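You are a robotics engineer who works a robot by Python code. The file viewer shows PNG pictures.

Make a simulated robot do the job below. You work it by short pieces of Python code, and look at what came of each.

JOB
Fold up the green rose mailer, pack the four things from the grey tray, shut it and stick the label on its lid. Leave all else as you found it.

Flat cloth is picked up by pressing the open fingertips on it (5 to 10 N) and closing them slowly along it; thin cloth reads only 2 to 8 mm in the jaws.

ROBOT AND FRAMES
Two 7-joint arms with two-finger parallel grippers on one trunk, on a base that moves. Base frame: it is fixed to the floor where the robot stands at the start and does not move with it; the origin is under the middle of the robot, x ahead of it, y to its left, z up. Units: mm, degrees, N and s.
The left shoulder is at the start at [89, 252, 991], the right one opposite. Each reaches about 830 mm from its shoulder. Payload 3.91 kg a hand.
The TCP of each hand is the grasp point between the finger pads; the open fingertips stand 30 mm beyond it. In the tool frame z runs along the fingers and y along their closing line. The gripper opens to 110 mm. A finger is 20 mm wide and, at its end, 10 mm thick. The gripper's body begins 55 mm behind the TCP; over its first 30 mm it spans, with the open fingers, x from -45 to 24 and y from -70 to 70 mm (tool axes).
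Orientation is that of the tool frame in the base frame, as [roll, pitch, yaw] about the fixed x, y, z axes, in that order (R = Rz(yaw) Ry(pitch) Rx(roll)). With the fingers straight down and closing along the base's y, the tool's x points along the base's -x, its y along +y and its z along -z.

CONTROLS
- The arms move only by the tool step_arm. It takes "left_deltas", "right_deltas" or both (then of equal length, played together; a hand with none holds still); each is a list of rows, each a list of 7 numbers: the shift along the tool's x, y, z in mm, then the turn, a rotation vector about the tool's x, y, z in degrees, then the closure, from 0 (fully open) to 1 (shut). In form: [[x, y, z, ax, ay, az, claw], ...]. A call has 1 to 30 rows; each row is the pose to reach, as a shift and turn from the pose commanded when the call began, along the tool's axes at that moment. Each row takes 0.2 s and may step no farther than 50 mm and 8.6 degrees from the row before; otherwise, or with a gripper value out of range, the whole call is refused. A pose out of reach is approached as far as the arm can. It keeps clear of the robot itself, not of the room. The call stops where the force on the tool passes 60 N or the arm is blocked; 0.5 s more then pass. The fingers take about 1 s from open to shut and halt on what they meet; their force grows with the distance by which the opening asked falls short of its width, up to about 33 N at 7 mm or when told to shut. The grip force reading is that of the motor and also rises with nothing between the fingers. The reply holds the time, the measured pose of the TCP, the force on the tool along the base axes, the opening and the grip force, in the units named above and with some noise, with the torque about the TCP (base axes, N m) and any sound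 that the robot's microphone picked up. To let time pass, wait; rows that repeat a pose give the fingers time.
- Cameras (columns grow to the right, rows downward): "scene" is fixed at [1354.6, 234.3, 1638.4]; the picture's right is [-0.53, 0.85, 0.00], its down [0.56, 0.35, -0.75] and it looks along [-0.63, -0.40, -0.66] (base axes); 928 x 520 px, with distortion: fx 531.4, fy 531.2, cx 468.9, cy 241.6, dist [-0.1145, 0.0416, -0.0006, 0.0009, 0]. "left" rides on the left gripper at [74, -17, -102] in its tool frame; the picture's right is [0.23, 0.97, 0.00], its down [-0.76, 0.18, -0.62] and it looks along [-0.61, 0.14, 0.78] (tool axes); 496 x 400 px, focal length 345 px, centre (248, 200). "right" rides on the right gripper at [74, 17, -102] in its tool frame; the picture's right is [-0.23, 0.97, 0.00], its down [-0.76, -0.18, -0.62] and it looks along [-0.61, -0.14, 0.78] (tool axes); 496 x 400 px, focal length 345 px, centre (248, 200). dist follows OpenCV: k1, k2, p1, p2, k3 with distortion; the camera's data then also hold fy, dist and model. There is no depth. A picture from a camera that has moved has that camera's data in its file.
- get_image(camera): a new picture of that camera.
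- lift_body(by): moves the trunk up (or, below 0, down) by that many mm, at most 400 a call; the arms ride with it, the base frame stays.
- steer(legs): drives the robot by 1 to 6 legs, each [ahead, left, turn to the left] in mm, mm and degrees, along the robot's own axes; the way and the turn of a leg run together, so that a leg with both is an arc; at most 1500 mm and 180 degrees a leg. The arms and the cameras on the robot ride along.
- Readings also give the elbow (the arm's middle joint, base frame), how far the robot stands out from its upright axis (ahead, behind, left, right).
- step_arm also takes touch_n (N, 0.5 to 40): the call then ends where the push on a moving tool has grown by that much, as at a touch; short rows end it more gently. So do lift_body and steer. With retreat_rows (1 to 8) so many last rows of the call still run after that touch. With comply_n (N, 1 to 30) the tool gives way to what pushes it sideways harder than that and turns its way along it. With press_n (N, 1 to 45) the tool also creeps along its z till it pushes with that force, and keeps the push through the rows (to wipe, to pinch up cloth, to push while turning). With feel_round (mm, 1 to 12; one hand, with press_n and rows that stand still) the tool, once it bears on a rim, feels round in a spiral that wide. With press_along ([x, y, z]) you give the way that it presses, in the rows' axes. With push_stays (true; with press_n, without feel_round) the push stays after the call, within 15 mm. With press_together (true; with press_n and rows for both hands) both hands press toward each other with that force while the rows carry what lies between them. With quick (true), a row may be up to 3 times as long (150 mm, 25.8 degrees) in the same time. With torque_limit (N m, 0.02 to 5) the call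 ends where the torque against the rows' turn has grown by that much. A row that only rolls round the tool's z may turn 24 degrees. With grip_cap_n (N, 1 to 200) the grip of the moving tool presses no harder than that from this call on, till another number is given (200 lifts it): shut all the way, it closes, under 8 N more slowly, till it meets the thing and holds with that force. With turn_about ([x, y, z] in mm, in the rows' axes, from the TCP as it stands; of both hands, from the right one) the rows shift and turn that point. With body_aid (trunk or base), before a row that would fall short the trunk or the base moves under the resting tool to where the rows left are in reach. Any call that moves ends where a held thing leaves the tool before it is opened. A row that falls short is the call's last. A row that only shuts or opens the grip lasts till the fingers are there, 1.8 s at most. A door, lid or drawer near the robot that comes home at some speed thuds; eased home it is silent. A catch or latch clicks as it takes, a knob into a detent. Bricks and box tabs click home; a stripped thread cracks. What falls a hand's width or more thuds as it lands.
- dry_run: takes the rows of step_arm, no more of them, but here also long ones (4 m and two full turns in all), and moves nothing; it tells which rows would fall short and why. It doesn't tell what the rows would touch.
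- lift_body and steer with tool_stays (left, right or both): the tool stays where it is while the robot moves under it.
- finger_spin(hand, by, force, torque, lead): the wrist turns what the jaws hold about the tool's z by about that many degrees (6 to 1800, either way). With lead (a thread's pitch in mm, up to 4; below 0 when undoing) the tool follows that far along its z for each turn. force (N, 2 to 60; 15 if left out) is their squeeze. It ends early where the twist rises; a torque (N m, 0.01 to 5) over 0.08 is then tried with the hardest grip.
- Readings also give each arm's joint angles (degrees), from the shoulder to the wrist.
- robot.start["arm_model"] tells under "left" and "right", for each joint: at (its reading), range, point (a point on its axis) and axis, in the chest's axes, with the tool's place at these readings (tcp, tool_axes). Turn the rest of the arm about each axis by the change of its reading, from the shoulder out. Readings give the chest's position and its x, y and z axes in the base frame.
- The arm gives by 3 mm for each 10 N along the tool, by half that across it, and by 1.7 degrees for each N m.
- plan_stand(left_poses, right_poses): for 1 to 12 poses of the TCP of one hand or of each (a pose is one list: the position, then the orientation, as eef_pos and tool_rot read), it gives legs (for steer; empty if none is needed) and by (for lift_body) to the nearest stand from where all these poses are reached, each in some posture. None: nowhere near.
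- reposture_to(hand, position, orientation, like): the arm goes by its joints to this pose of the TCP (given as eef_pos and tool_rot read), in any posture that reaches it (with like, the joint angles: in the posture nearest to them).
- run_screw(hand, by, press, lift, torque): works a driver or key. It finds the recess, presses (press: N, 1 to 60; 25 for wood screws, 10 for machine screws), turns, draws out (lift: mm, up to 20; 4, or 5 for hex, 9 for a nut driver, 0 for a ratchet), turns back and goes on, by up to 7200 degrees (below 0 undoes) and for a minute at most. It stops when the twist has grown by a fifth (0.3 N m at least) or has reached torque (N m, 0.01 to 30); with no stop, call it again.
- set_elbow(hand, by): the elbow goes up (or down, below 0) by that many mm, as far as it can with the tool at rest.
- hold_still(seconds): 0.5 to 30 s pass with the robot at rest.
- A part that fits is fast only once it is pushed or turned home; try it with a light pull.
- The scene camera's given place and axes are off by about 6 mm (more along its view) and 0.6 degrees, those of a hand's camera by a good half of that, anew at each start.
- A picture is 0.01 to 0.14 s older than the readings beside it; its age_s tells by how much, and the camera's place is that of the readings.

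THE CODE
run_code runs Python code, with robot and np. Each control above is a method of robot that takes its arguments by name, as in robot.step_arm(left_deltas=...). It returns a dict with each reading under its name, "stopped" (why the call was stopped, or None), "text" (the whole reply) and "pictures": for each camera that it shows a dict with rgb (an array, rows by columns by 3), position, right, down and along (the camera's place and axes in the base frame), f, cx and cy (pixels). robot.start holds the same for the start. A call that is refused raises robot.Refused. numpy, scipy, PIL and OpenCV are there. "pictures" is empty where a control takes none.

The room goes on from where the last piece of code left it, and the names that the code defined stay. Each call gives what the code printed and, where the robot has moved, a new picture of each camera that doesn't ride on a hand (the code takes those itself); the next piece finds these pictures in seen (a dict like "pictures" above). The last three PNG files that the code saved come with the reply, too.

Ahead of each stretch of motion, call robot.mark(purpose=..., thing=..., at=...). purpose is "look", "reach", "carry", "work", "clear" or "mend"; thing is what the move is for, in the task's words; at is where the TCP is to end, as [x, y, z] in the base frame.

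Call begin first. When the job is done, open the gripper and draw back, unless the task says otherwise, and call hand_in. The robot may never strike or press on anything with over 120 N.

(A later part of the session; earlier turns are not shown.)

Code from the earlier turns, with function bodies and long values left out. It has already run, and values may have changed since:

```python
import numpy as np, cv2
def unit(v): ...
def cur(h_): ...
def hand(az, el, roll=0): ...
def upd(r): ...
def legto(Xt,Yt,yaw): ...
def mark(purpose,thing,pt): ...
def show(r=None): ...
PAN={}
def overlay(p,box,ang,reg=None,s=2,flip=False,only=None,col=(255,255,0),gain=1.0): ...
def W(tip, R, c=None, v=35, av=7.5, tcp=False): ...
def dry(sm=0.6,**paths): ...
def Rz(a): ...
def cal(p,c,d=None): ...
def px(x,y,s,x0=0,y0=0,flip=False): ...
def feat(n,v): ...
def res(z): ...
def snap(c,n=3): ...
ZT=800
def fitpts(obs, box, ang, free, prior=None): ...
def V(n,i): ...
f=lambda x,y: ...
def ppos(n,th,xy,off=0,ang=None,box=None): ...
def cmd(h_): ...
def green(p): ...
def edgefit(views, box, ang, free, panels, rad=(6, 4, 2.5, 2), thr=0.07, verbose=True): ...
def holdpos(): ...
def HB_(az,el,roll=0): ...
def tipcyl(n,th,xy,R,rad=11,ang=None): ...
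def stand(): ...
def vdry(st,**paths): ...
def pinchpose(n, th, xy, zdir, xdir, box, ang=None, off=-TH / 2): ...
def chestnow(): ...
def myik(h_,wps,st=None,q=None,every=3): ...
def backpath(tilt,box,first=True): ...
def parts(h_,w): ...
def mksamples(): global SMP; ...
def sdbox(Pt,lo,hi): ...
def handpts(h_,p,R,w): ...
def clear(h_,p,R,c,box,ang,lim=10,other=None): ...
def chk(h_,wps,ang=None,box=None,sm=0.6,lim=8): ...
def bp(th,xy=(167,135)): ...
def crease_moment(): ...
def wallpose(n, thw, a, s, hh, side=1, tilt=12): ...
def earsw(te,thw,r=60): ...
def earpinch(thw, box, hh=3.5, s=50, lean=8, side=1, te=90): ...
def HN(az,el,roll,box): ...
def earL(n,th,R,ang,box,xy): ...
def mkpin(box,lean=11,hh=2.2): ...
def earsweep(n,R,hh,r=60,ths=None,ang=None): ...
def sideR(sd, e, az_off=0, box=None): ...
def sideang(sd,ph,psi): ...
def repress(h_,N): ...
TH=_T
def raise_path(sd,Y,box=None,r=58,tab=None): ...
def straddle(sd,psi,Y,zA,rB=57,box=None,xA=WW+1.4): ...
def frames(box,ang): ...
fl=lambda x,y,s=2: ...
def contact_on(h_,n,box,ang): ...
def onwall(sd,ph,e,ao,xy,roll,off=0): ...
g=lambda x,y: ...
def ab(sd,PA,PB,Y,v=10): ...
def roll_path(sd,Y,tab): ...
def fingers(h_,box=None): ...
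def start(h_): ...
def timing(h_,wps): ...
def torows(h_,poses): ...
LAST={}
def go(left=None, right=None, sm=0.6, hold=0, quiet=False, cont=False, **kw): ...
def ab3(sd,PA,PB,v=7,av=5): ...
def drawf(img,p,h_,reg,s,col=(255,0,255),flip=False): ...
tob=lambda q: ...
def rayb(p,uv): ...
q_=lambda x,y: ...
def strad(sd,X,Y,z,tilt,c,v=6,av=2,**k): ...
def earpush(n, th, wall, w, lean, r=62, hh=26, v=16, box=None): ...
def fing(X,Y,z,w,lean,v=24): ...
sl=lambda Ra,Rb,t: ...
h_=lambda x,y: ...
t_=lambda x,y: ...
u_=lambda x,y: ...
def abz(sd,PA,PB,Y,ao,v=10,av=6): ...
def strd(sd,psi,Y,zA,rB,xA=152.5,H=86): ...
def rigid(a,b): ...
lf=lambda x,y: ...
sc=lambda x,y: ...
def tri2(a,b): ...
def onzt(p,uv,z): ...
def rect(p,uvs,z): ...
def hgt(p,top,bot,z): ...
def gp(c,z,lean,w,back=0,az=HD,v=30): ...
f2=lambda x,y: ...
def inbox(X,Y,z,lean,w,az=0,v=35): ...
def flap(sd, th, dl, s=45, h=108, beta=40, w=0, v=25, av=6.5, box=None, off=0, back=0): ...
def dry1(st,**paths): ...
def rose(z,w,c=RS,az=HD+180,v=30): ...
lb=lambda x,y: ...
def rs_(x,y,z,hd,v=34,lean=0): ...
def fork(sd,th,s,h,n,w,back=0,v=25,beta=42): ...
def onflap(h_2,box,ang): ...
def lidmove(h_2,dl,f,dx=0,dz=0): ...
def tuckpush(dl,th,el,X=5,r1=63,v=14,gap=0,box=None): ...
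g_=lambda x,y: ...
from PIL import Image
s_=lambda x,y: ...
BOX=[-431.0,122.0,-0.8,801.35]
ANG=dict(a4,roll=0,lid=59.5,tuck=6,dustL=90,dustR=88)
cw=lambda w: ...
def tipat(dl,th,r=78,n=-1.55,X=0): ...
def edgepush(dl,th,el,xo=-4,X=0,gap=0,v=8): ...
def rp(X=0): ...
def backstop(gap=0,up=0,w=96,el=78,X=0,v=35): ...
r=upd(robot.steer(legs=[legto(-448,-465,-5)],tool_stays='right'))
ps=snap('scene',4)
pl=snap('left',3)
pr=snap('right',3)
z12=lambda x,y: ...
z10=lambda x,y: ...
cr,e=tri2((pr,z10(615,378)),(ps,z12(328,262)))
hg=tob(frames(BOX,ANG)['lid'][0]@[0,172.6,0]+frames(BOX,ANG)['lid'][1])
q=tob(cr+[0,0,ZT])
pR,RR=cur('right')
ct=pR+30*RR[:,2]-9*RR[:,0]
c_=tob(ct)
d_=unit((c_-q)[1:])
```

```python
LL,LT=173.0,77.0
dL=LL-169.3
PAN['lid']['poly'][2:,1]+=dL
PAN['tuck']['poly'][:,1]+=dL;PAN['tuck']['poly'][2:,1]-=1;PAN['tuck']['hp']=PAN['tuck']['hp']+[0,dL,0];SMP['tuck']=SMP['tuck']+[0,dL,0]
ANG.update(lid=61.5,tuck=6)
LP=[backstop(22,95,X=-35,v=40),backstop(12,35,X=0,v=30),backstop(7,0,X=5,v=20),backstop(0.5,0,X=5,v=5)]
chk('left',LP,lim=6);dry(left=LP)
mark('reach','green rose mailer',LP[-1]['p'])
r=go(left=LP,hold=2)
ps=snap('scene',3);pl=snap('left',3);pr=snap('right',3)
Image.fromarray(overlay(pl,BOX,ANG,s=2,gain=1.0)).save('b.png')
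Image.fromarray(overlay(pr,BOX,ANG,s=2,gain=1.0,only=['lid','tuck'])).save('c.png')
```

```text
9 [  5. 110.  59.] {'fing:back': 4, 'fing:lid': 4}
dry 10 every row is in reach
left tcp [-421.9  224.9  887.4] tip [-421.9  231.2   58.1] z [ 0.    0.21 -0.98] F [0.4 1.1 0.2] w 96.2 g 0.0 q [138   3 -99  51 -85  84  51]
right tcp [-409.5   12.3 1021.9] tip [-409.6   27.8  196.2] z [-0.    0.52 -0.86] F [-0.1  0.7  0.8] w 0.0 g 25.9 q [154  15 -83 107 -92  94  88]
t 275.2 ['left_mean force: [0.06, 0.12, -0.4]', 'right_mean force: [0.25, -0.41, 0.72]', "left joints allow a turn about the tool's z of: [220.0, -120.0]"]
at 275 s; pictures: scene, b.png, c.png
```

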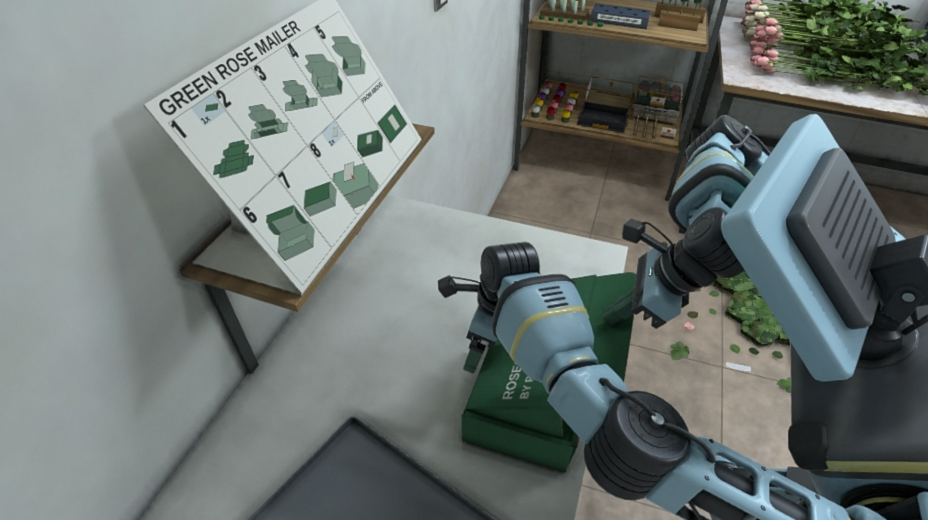

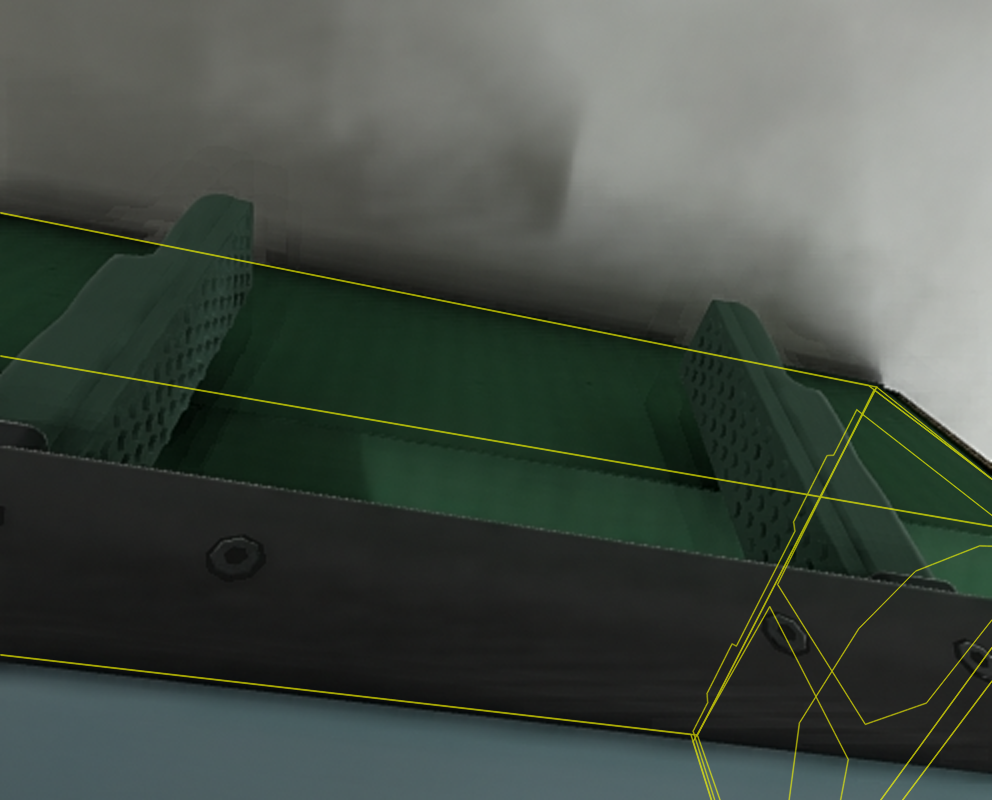

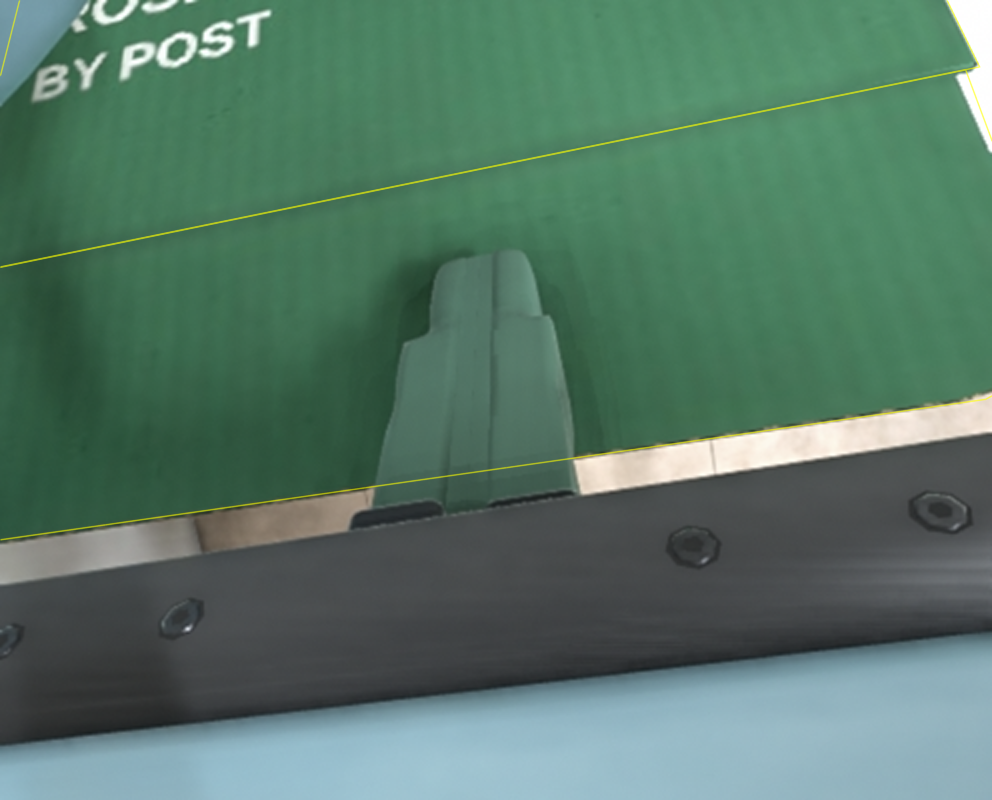

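```python
print(contact_on('right','tuck',BOX,ANG))
CR=341.9+dL
def tipat(dl,th,r=77,n=-1.35,X=0):
    Rf,t=frames(BOX,dict(ANG,lid=dl,tuck=th))['tuck'];return Rf@[X,CR+r,n]+t-[0,0,ZT]
def edgepush(dl,th,el,xo=-2,X=20,gap=0,v=8,r=77):
    R_=Rz(BOX[2])@hand(0,el);C=tipat(dl,th,r=r,X=X);return W(C-R_[:,0]*xo-gap*R_[:,2],R_,1.0,v=v,av=4)
RP=[edgepush(60.5,6.5,56,xo=-9,r=60,v=8),edgepush(60,6.5,51,xo=-9,r=78,gap=1,v=8),edgepush(60,6.5,47,xo=-2,gap=1,v=5)]
for w in RP: print(tob(w['p']+30*w['R'][:,2]))
print(tob(cur('right')[0]+30*cur('right')[1][:,2]))
dry(right=RP+[edgepush(*a,v=20) for a in [(56,30,45),(54.5,47,44),(57,65,44),(59,85,46),(60,105,52)]])
```

```text
[ 22.60476209 390.84352281  -1.19589953]
[  20.  -105.9  205.8]
[  20.  -122.3  216.5]
[  20.  -127.   211.7]
[ 22.7 -93.9 196.2]
dry 13 right hand would fall short: row 4, 5, 6, 7 (row 4: the arm would meet the robot's body; short by 8.0 mm and 2.0 degrees; another posture of the arm reaches the last pose; with body_aid the robot looks for a place from which the rows are in reach)
at 275 s; pictures: scene
```

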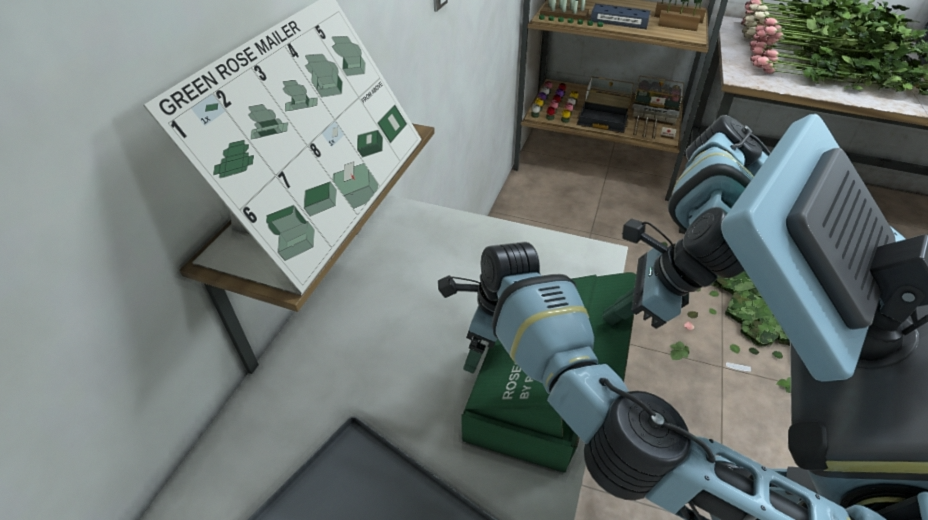

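```python
def rpath(X,e0):
    A=[edgepush(60.5,6.5,56,xo=-9,r=60,v=8,X=(23+X)/2),edgepush(60,6.5,(56+e0)/2,xo=-9,r=78,gap=1,v=8,X=X),edgepush(60,6.5,e0,xo=-2,gap=1,v=5,X=X)]
    Bq=[edgepush(*a,v=10,X=X) for a in [(56,30,e0-2),(54.5,47,e0-3),(57,65,e0-3),(59,85,e0-1),(60,105,52)]]
    return A,Bq
for X,e0 in [(20,52),(30,50),(35,48),(40,47),(45,47)]:
    A,Bq=rpath(X,e0);print(X,e0,dry1(stand(),right=A+Bq))
```

```text
20 52 dry 19 right hand would fall short: row 4, 5, 6, 7 (row 4: the arm would meet the robot's body; short by 8.0 mm and 1.0 degrees; another posture of the arm reaches the la
30 50 dry 19 right hand would fall short: row 4, 5, 6, 7 (row 4: the arm would meet the robot's body; short by 6.0 mm and 1.0 degrees; another posture of the arm reaches the la
35 48 dry 20 right hand would fall short: row 4, 5, 6, 7 (row 4: the arm would meet the robot's body; short by 3.0 mm and 1.0 degrees; another posture of the arm reaches the la
40 47 dry 20 right hand would fall short: row 5, 6, 7 (row 5: the arm would meet the robot's body; short by 6.0 mm and 2.0 degrees; another posture of the arm reaches the last 
45 47 dry 20 right hand would fall short: row 5, 6, 7 (row 5: the arm would meet the robot's body; short by 5.0 mm and 1.0 degrees; another posture of the arm reaches the last
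at 275 s; pictures: scene
```

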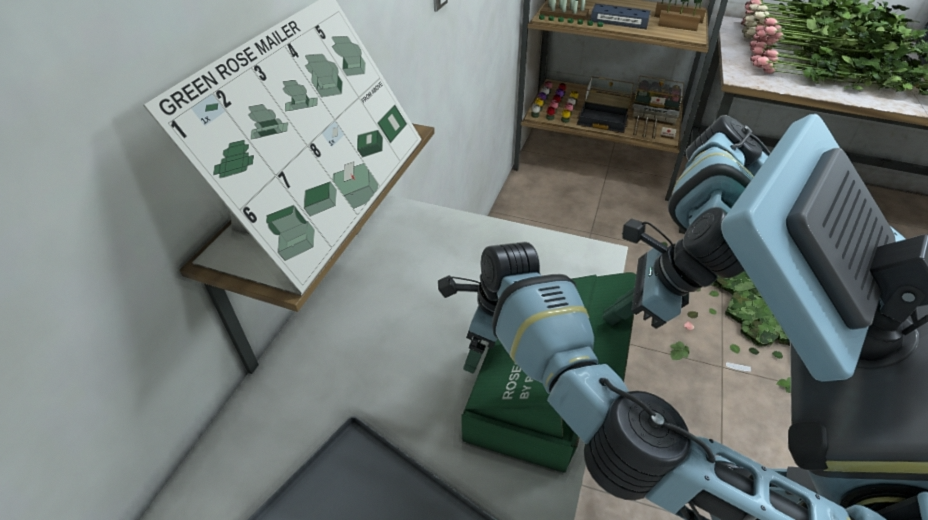

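```python
def edgepush(dl,th,el,xo=-2,X=20,gap=0,v=8,r=77,az=0):
    R_=Rz(BOX[2]+az)@hand(0,el);C=tipat(dl,th,r=r,X=X);return W(C-R_[:,0]*xo-gap*R_[:,2],R_,1.0,v=v,av=4)
def rpath(X,e0,az=0,d0=62):
    A=[edgepush(61.3,6.5,(59*2+e0)/3,xo=-9,r=60,v=8,X=(23+X)/2,az=az/2),edgepush(61.5,6.5,(59+2*e0)/3,xo=-9,r=78,gap=1,v=8,X=X,az=az),edgepush(d0,6.5,e0,xo=-2,gap=1,v=5,X=X,az=az)]
    Bq=[edgepush(*a,v=10,X=X,az=az*k) for a,k in [((57.5,30,e0-2),1),((55.5,47,e0-3),.8),((57,65,e0-3),.5),((59,85,e0),0),((60,105,52),0)]]
    return A,Bq
for X,e0,az in [(30,42,0),(40,42,0),(45,44,0),(50,46,0),(40,46,4),(35,46,6),(30,46,8)]:
    A,Bq=rpath(X,e0,az);print(X,e0,az,dry1(stand(),right=A+Bq)[:130])
```

```text
30 42 0 dry 20 right hand would fall short: row 5, 6, 7 (row 5: the arm would meet the robot's body; short by 8.0 mm and 3.0 degrees; anot
40 42 0 dry 20 right hand would fall short: row 5, 6, 7 (row 5: the arm would meet the robot's body; short by 4.0 mm and 1.0 degrees; anot
45 44 0 dry 20 right hand would fall short: row 6, 7 (row 6: the arm would meet the robot's body; short by 5.0 mm and 2.0 degrees; another
50 46 0 dry 20 right hand would fall short: row 7 (row 7: the arm would meet the robot's body; short by 5.0 mm and 2.0 degrees; another po
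40 46 4 dry 20 right hand would fall short: row 6 (row 6: the arm would meet the robot's body; short by 3.0 mm and 1.0 degrees; another po
35 46 6 dry 20 right hand would fall short: row 6 (row 6: the arm would meet the robot's body; short by 4.0 mm and 1.0 degrees; another po
30 46 8 dry 19 every row is in reach
at 275 s; pictures: scene
```

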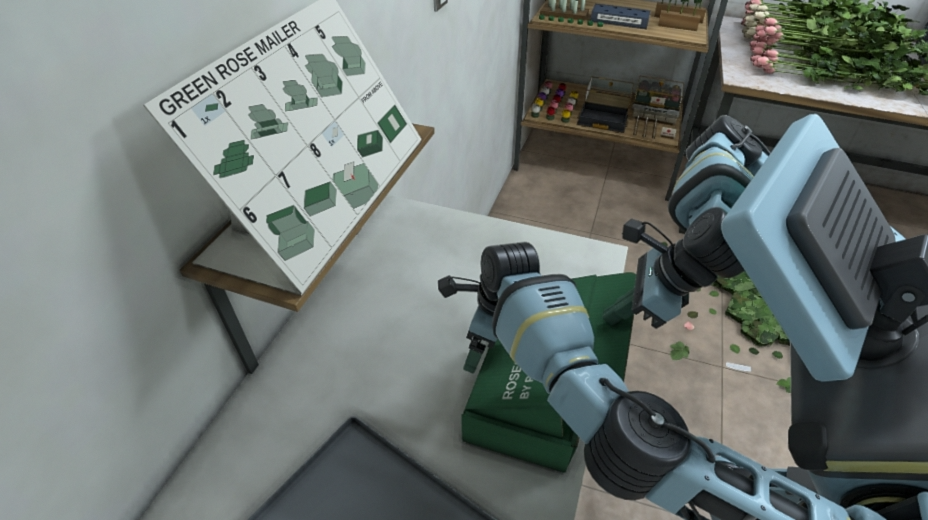

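```python
A,Bq=rpath(37,46,8);print(dry1(stand(),right=A+Bq))
mark('reach','lid tuck',A[-1]['p'])
r=go(right=A,hold=2)
ps=snap('scene',3);pl=snap('left',3);pr=snap('right',3)
Image.fromarray(overlay(ps,BOX,ANG,reg=(520,240,720,440),s=5,gain=1.3,only=['lid','tuck'])).save('a.png')
Image.fromarray(overlay(pl,BOX,ANG,s=2,gain=1.0,only=['back'])).save('b.png')
Image.fromarray(overlay(pr,BOX,ANG,s=2,gain=1.0,only=['lid','tuck'])).save('c.png')
```

```text
dry 20 every row is in reach
left tcp [-422.   225.   887.4] tip [-422.   231.2   58.1] z [ 0.    0.21 -0.98] F [0.  0.5 0.9] w 96.2 g 0.0 q [138   3 -99  51 -85  84  51]
right tcp [-393.9  -31.5 1027.7] tip [-396.5  -10.8  206.1] z [-0.09  0.69 -0.72] F [ 0.5 -0.3  0.1] w 0.0 g 25.8 q [ 153   20  -79  125 -102   95   93]
t 277.3 ['left_mean force: [-0.04, -0.23, -0.17]', 'right_mean force: [-0.28, 0.25, 0.94]', "right joints allow a turn about the tool's z of: [80.0, -200.0]"]
at 277 s; pictures: scene, a.png, b.png, c.png
```

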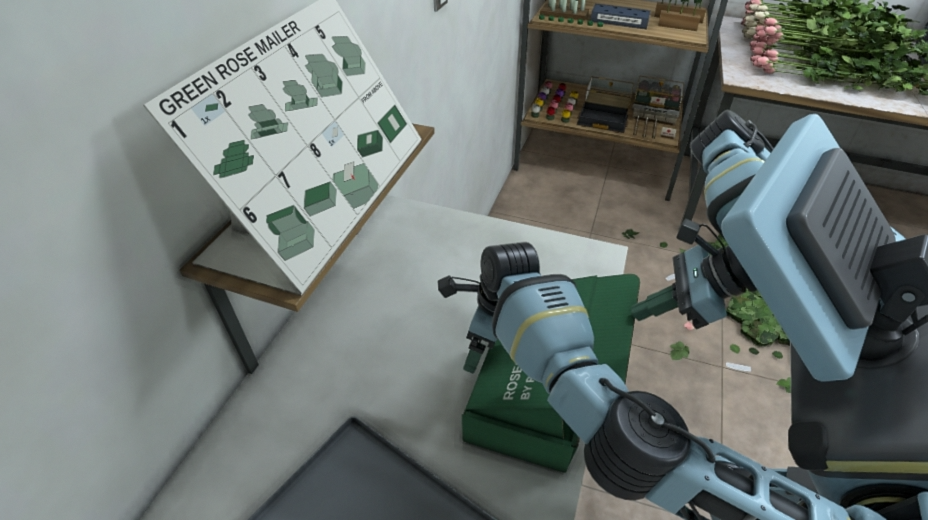

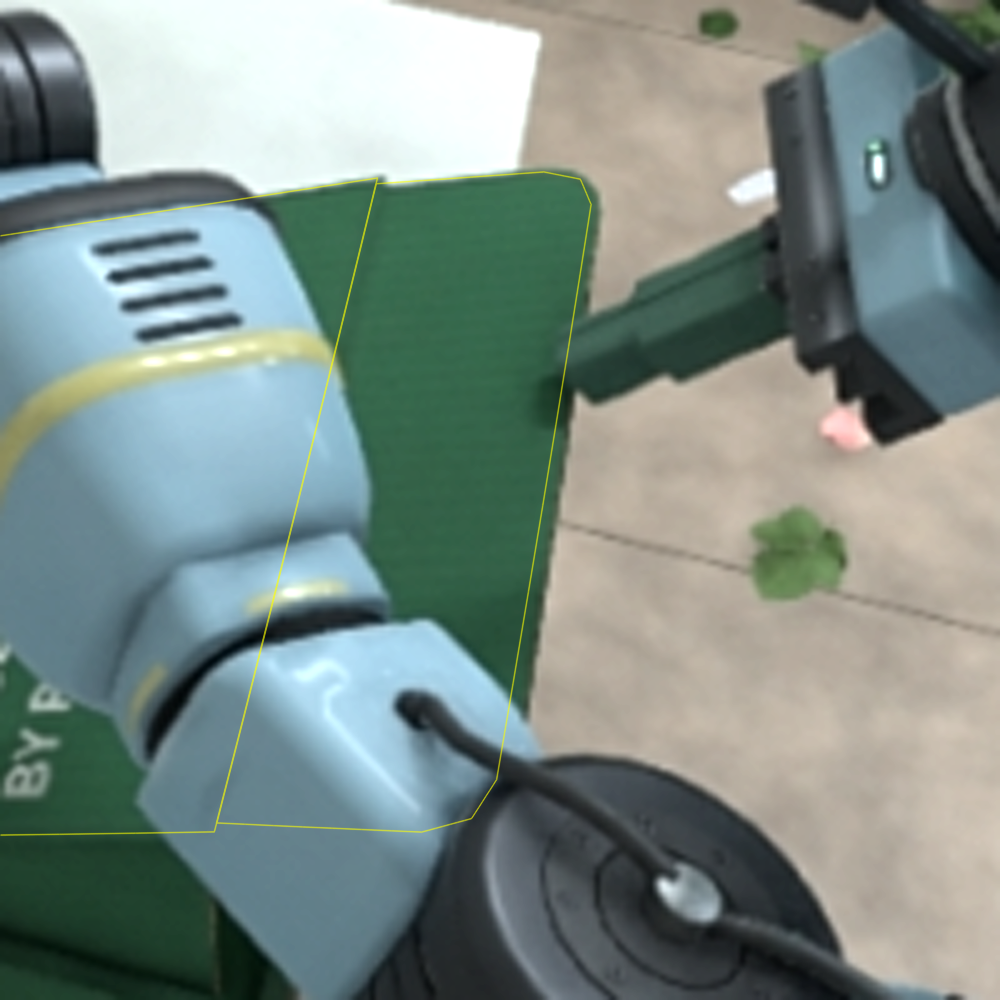

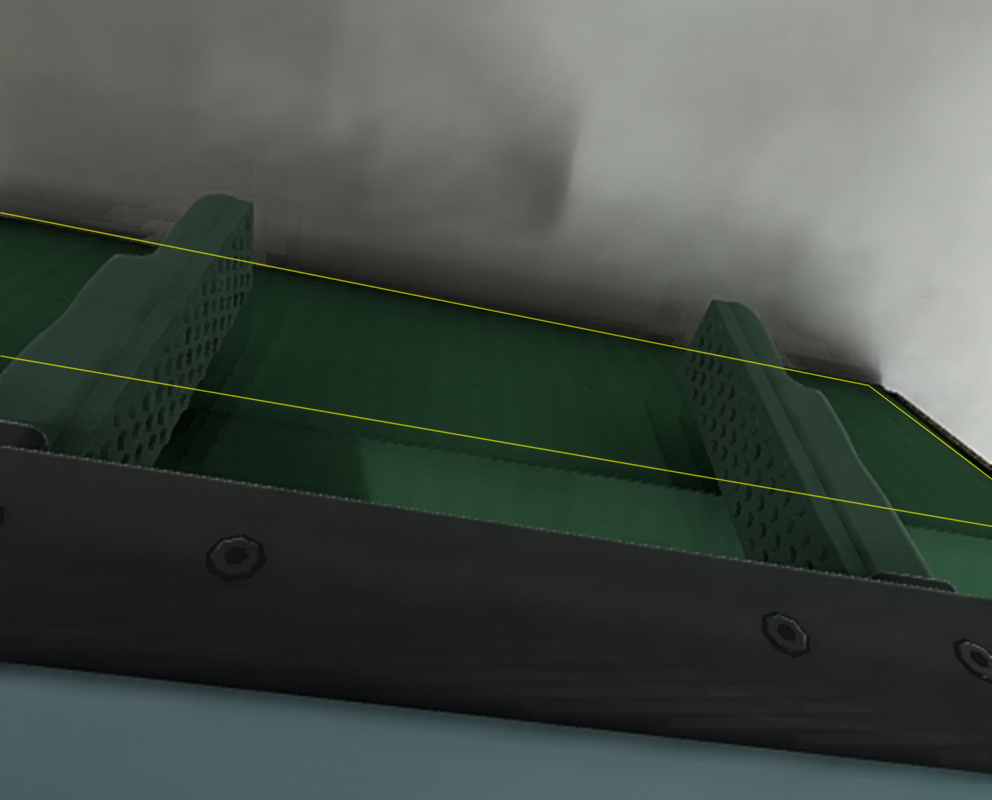

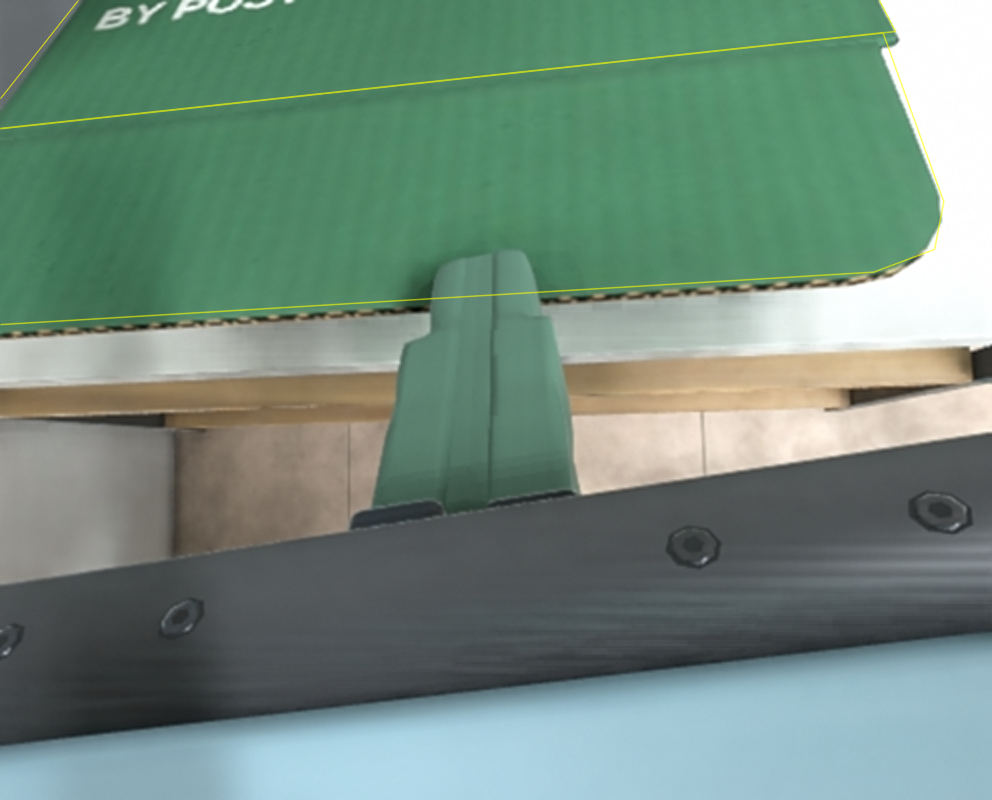

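```python
for w in Bq: w['v']=5
mark('work','lid tuck',Bq[1]['p'])
r=go(right=Bq[:2],hold=2,touch_n=35)
def look3(only=['lid','tuck']):
    global ps,pl,pr
    ps=snap('scene',3);pl=snap('left',3);pr=snap('right',3)
    Image.fromarray(overlay(ps,BOX,ANG,reg=(440,240,720,500),s=4,gain=1.3,only=only)).save('a.png')
    Image.fromarray(overlay(pl,BOX,ANG,s=2,gain=1.0,only=['back'])).save('b.png')
    Image.fromarray(overlay(pr,BOX,ANG,s=2,gain=1.0,only=only+['front'])).save('c.png')
ANG.update(lid=56,tuck=42);look3()
```

```text
left tcp [-424.2  227.4  890.7] tip [-424.1  234.    61.4] z [ 0.    0.22 -0.98] F [-0.8 12.6  2.3] w 96.2 g 0.1 q [138   3 -99  50 -85  84  51]
right tcp [-394.6  -32.9  998.5] tip [-396.9  -11.2  177.9] z [-0.08  0.72 -0.69] F [  1.9 -18.1   9.2] w 0.0 g 25.7 q [ 151   19  -82  129 -108   95   99]
t 279.3 ['left_mean force: [2.75, -11.99, 3.95]', 'right_mean force: [-6.2, 17.34, 8.83]', "right joints allow a turn about the tool's z of: [80.0, -270.0]"]
at 279 s; pictures: scene, a.png, b.png, c.png
```

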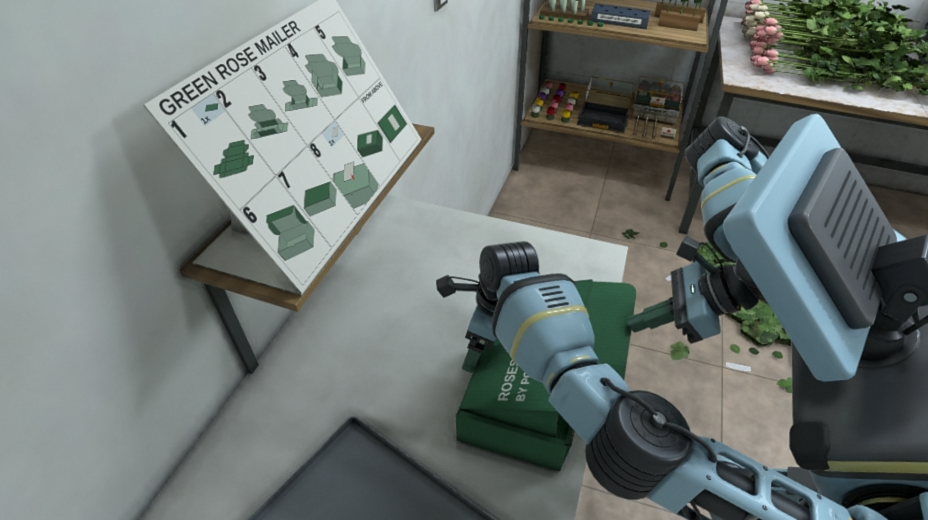

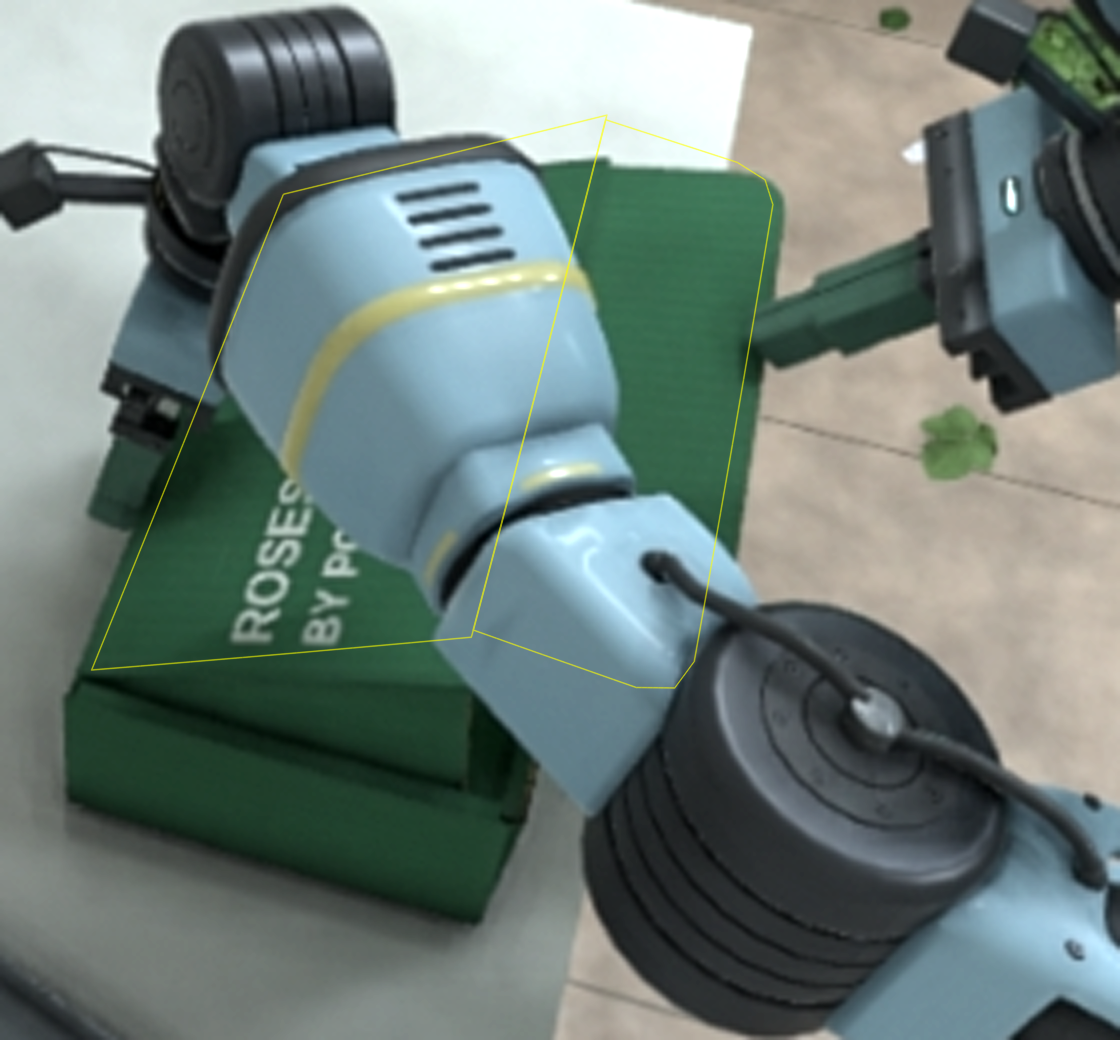

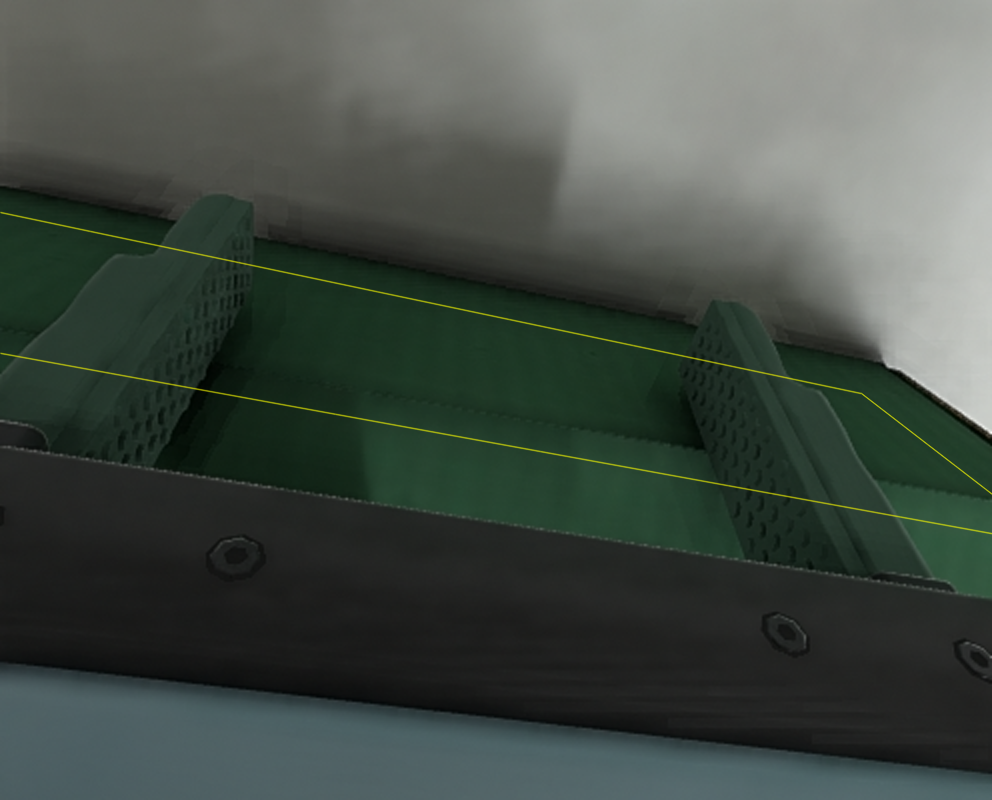

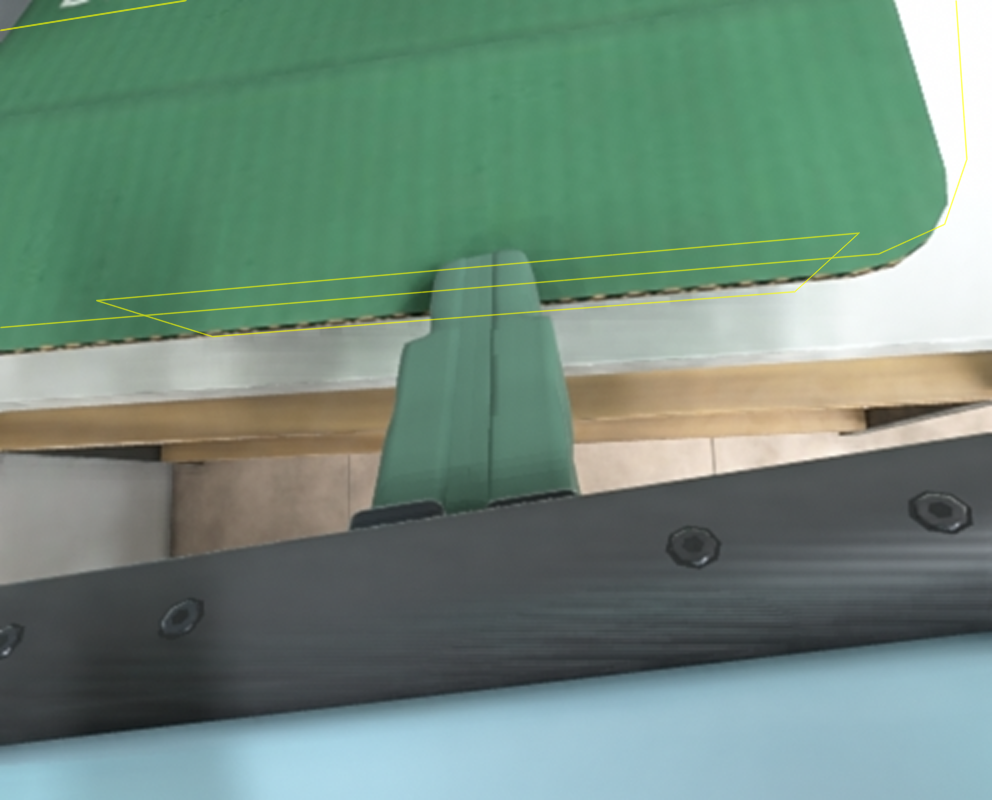

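```python
s4=lambda x,y:(440+(x+.5)/4-.5,240+(y+.5)/4-.5)
def tipfit(xo):
    p,R=cur('right');return p+30*R[:,2]+xo*R[:,0]
def solve2(box,tip):
    Rf,t=frames(box,ANG)['lid'];H=Rz(-box[2])@(Rf@[0,172.6,0]+t);q=Rz(-box[2])@tip-H
    Rr=np.hypot(q[1],q[2]);psi=np.degrees(np.arctan2(q[2],q[1]))
    th=np.degrees(np.arccos(np.clip((Rr**2-LL**2-LT**2)/(2*LL*LT),-1,1)))
    return Rr,psi,psi-np.degrees(np.arctan2(LT*np.sin(np.radians(th)),LL+LT*np.cos(np.radians(th))))-ANG['back'],th
b6,a6=edgefit([ps,pl],[-431,130,-0.5,801.35],dict(ANG,lid=64,tuck=19),['x','y','yaw'],['back','outL'],rad=(3,2,2))
b6,a6=fitpts([(ps,'lid',(136.3,CR),s4(609,158)),(pr,'tuck',(115.3,CR+77),h_(868,272))],b6,a6,['lid','tuck'])
print(solve2(b6,tipfit(-3)))
Image.fromarray(overlay(ps,b6,a6,reg=(440,240,720,500),s=4,gain=1.3)).save('a.png')
Image.fromarray(overlay(pl,b6,a6,s=2,gain=1.0,only=['back'])).save('b.png')
Image.fromarray(overlay(pr,b6,a6,s=2,gain=1.0,only=['lid','tuck'])).save('c.png')
```

```text
{'x': -432.9, 'y': 131.8, 'yaw': 0.2} rms 0.23 {'back': 39, 'outL': 26}
{'lid': 64.8, 'tuck': 21.6} res [2.  0.7]
(np.float64(251.1077829111583), np.float64(159.14072327733996), np.float64(70.40831700920764), np.float64(0.0))
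at 279 s; pictures: a.png, b.png, c.png
```

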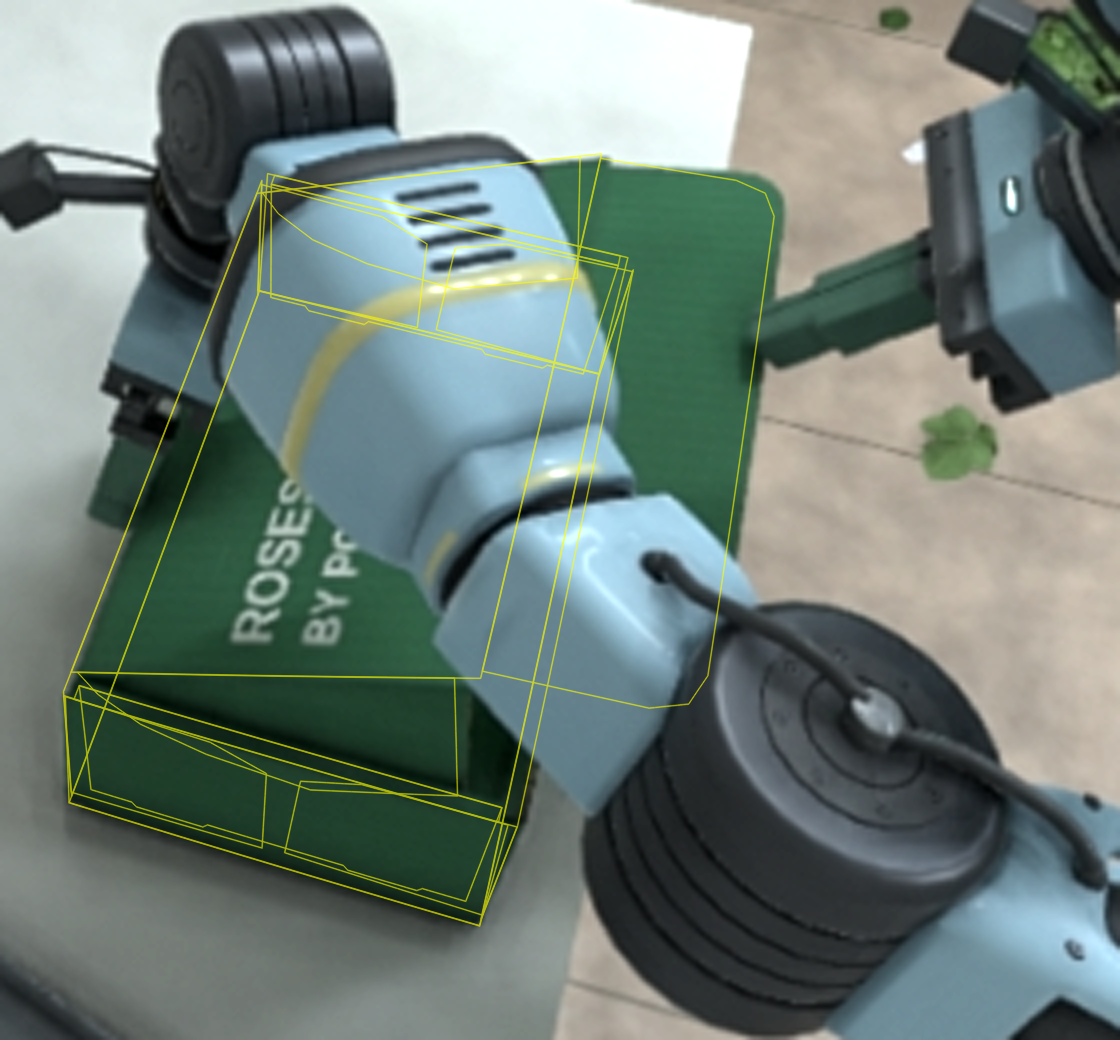

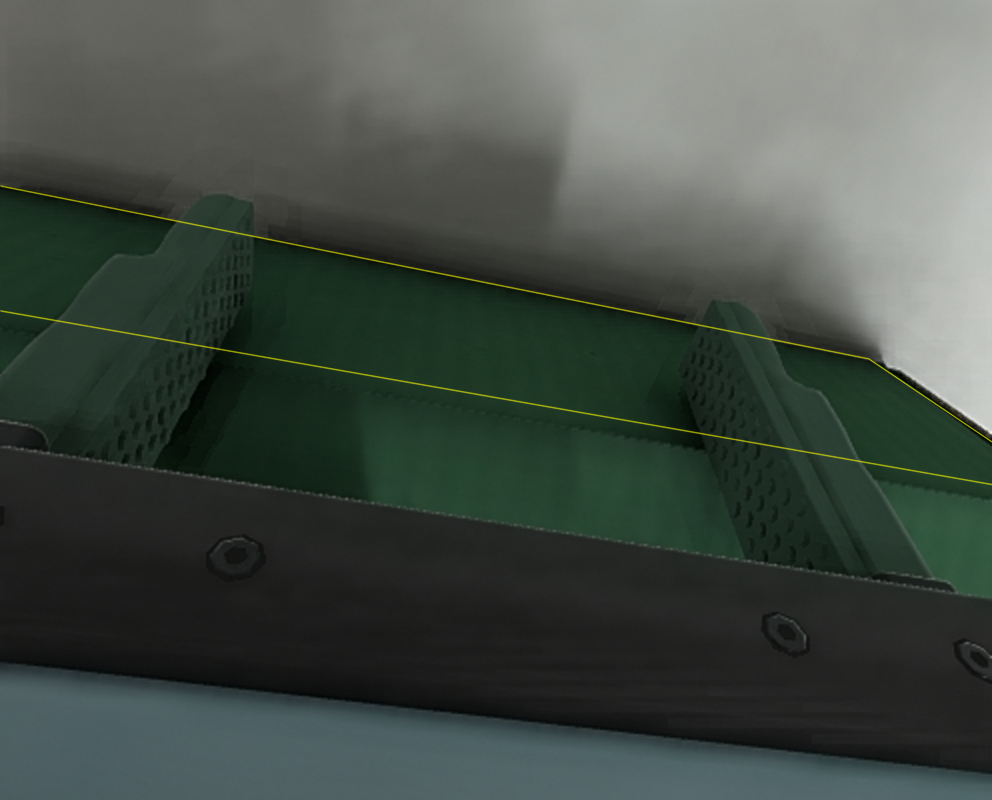

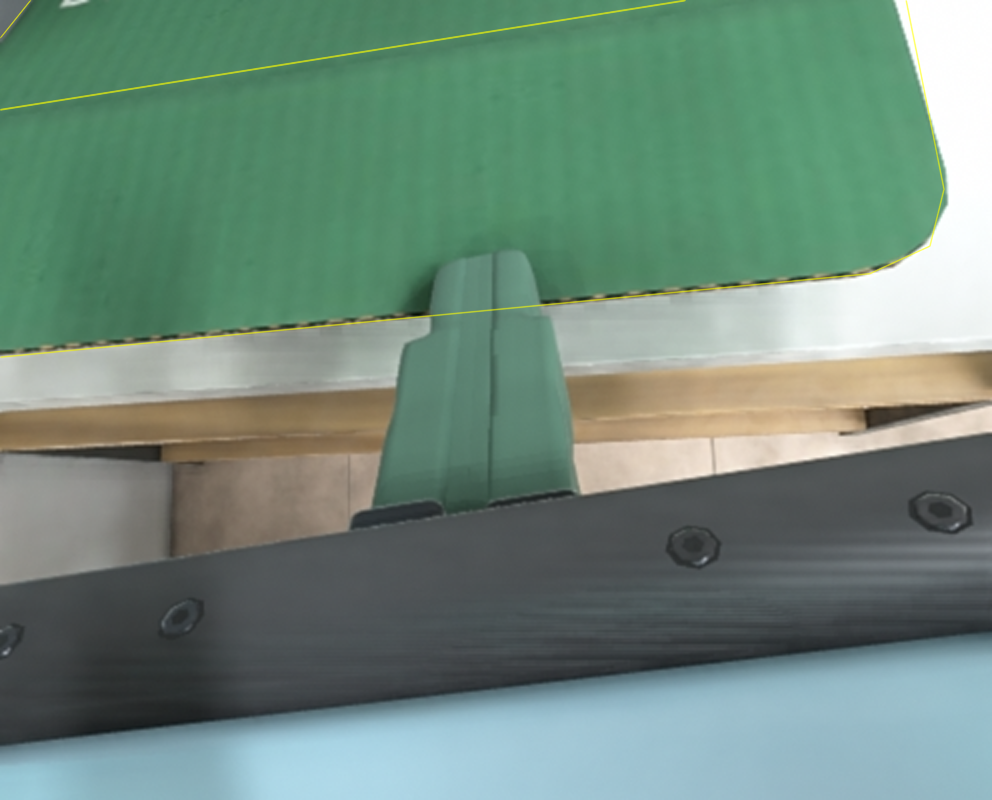

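```python
BOX=[-432.0,127.5,-0.3,801.35]
w1=edgepush(55.5,56,44,X=37,az=6,xo=-3,v=4)
print(LAST['right'][0],w1['p'],cur('right')[0])
print(dry1(stand(),right=[w1]))
mark('work','lid tuck',w1['p'])
r=go(right=[w1],hold=2,cont=True,touch_n=22)
print(solve2(BOX,tipfit(-3)))
_,_,d_,t_=solve2(BOX,tipfit(-3));ANG.update(lid=d_,tuck=t_);look3()
```

```text
[-393.76439508  -25.66159953  995.69553445] [-393.7113477   -15.69853523  985.08314239] [-394.61335299  -32.87585199  998.5       ]
dry 6 every row is in reach
left tcp [-424.4  227.7  891.1] tip [-424.5  234.2   61.8] z [-0.    0.22 -0.98] F [ 0.4 10.1  6. ] w 96.1 g 0.1 q [139   3 -99  50 -85  84  52]
right tcp [-394.2  -16.8  985. ] tip [-396.4    4.6  164.1] z [-0.07  0.71 -0.7 ] F [ 0.1 -6.1  3.5] w 0.0 g 25.6 q [ 149   20  -84  128 -110   94   97]
t 280.8 ['left_mean force: [3.3, -9.26, 5.06]', 'right_mean force: [-0.85, 6.54, 2.51]', "right joints allow a turn about the tool's z of: [80.0, -270.0]"]
(np.float64(227.2169010049789), np.float64(160.55549555450276), np.float64(55.97173140994555), np.float64(53.70772480571648))
at 281 s; pictures: scene, a.png, b.png, c.png
```

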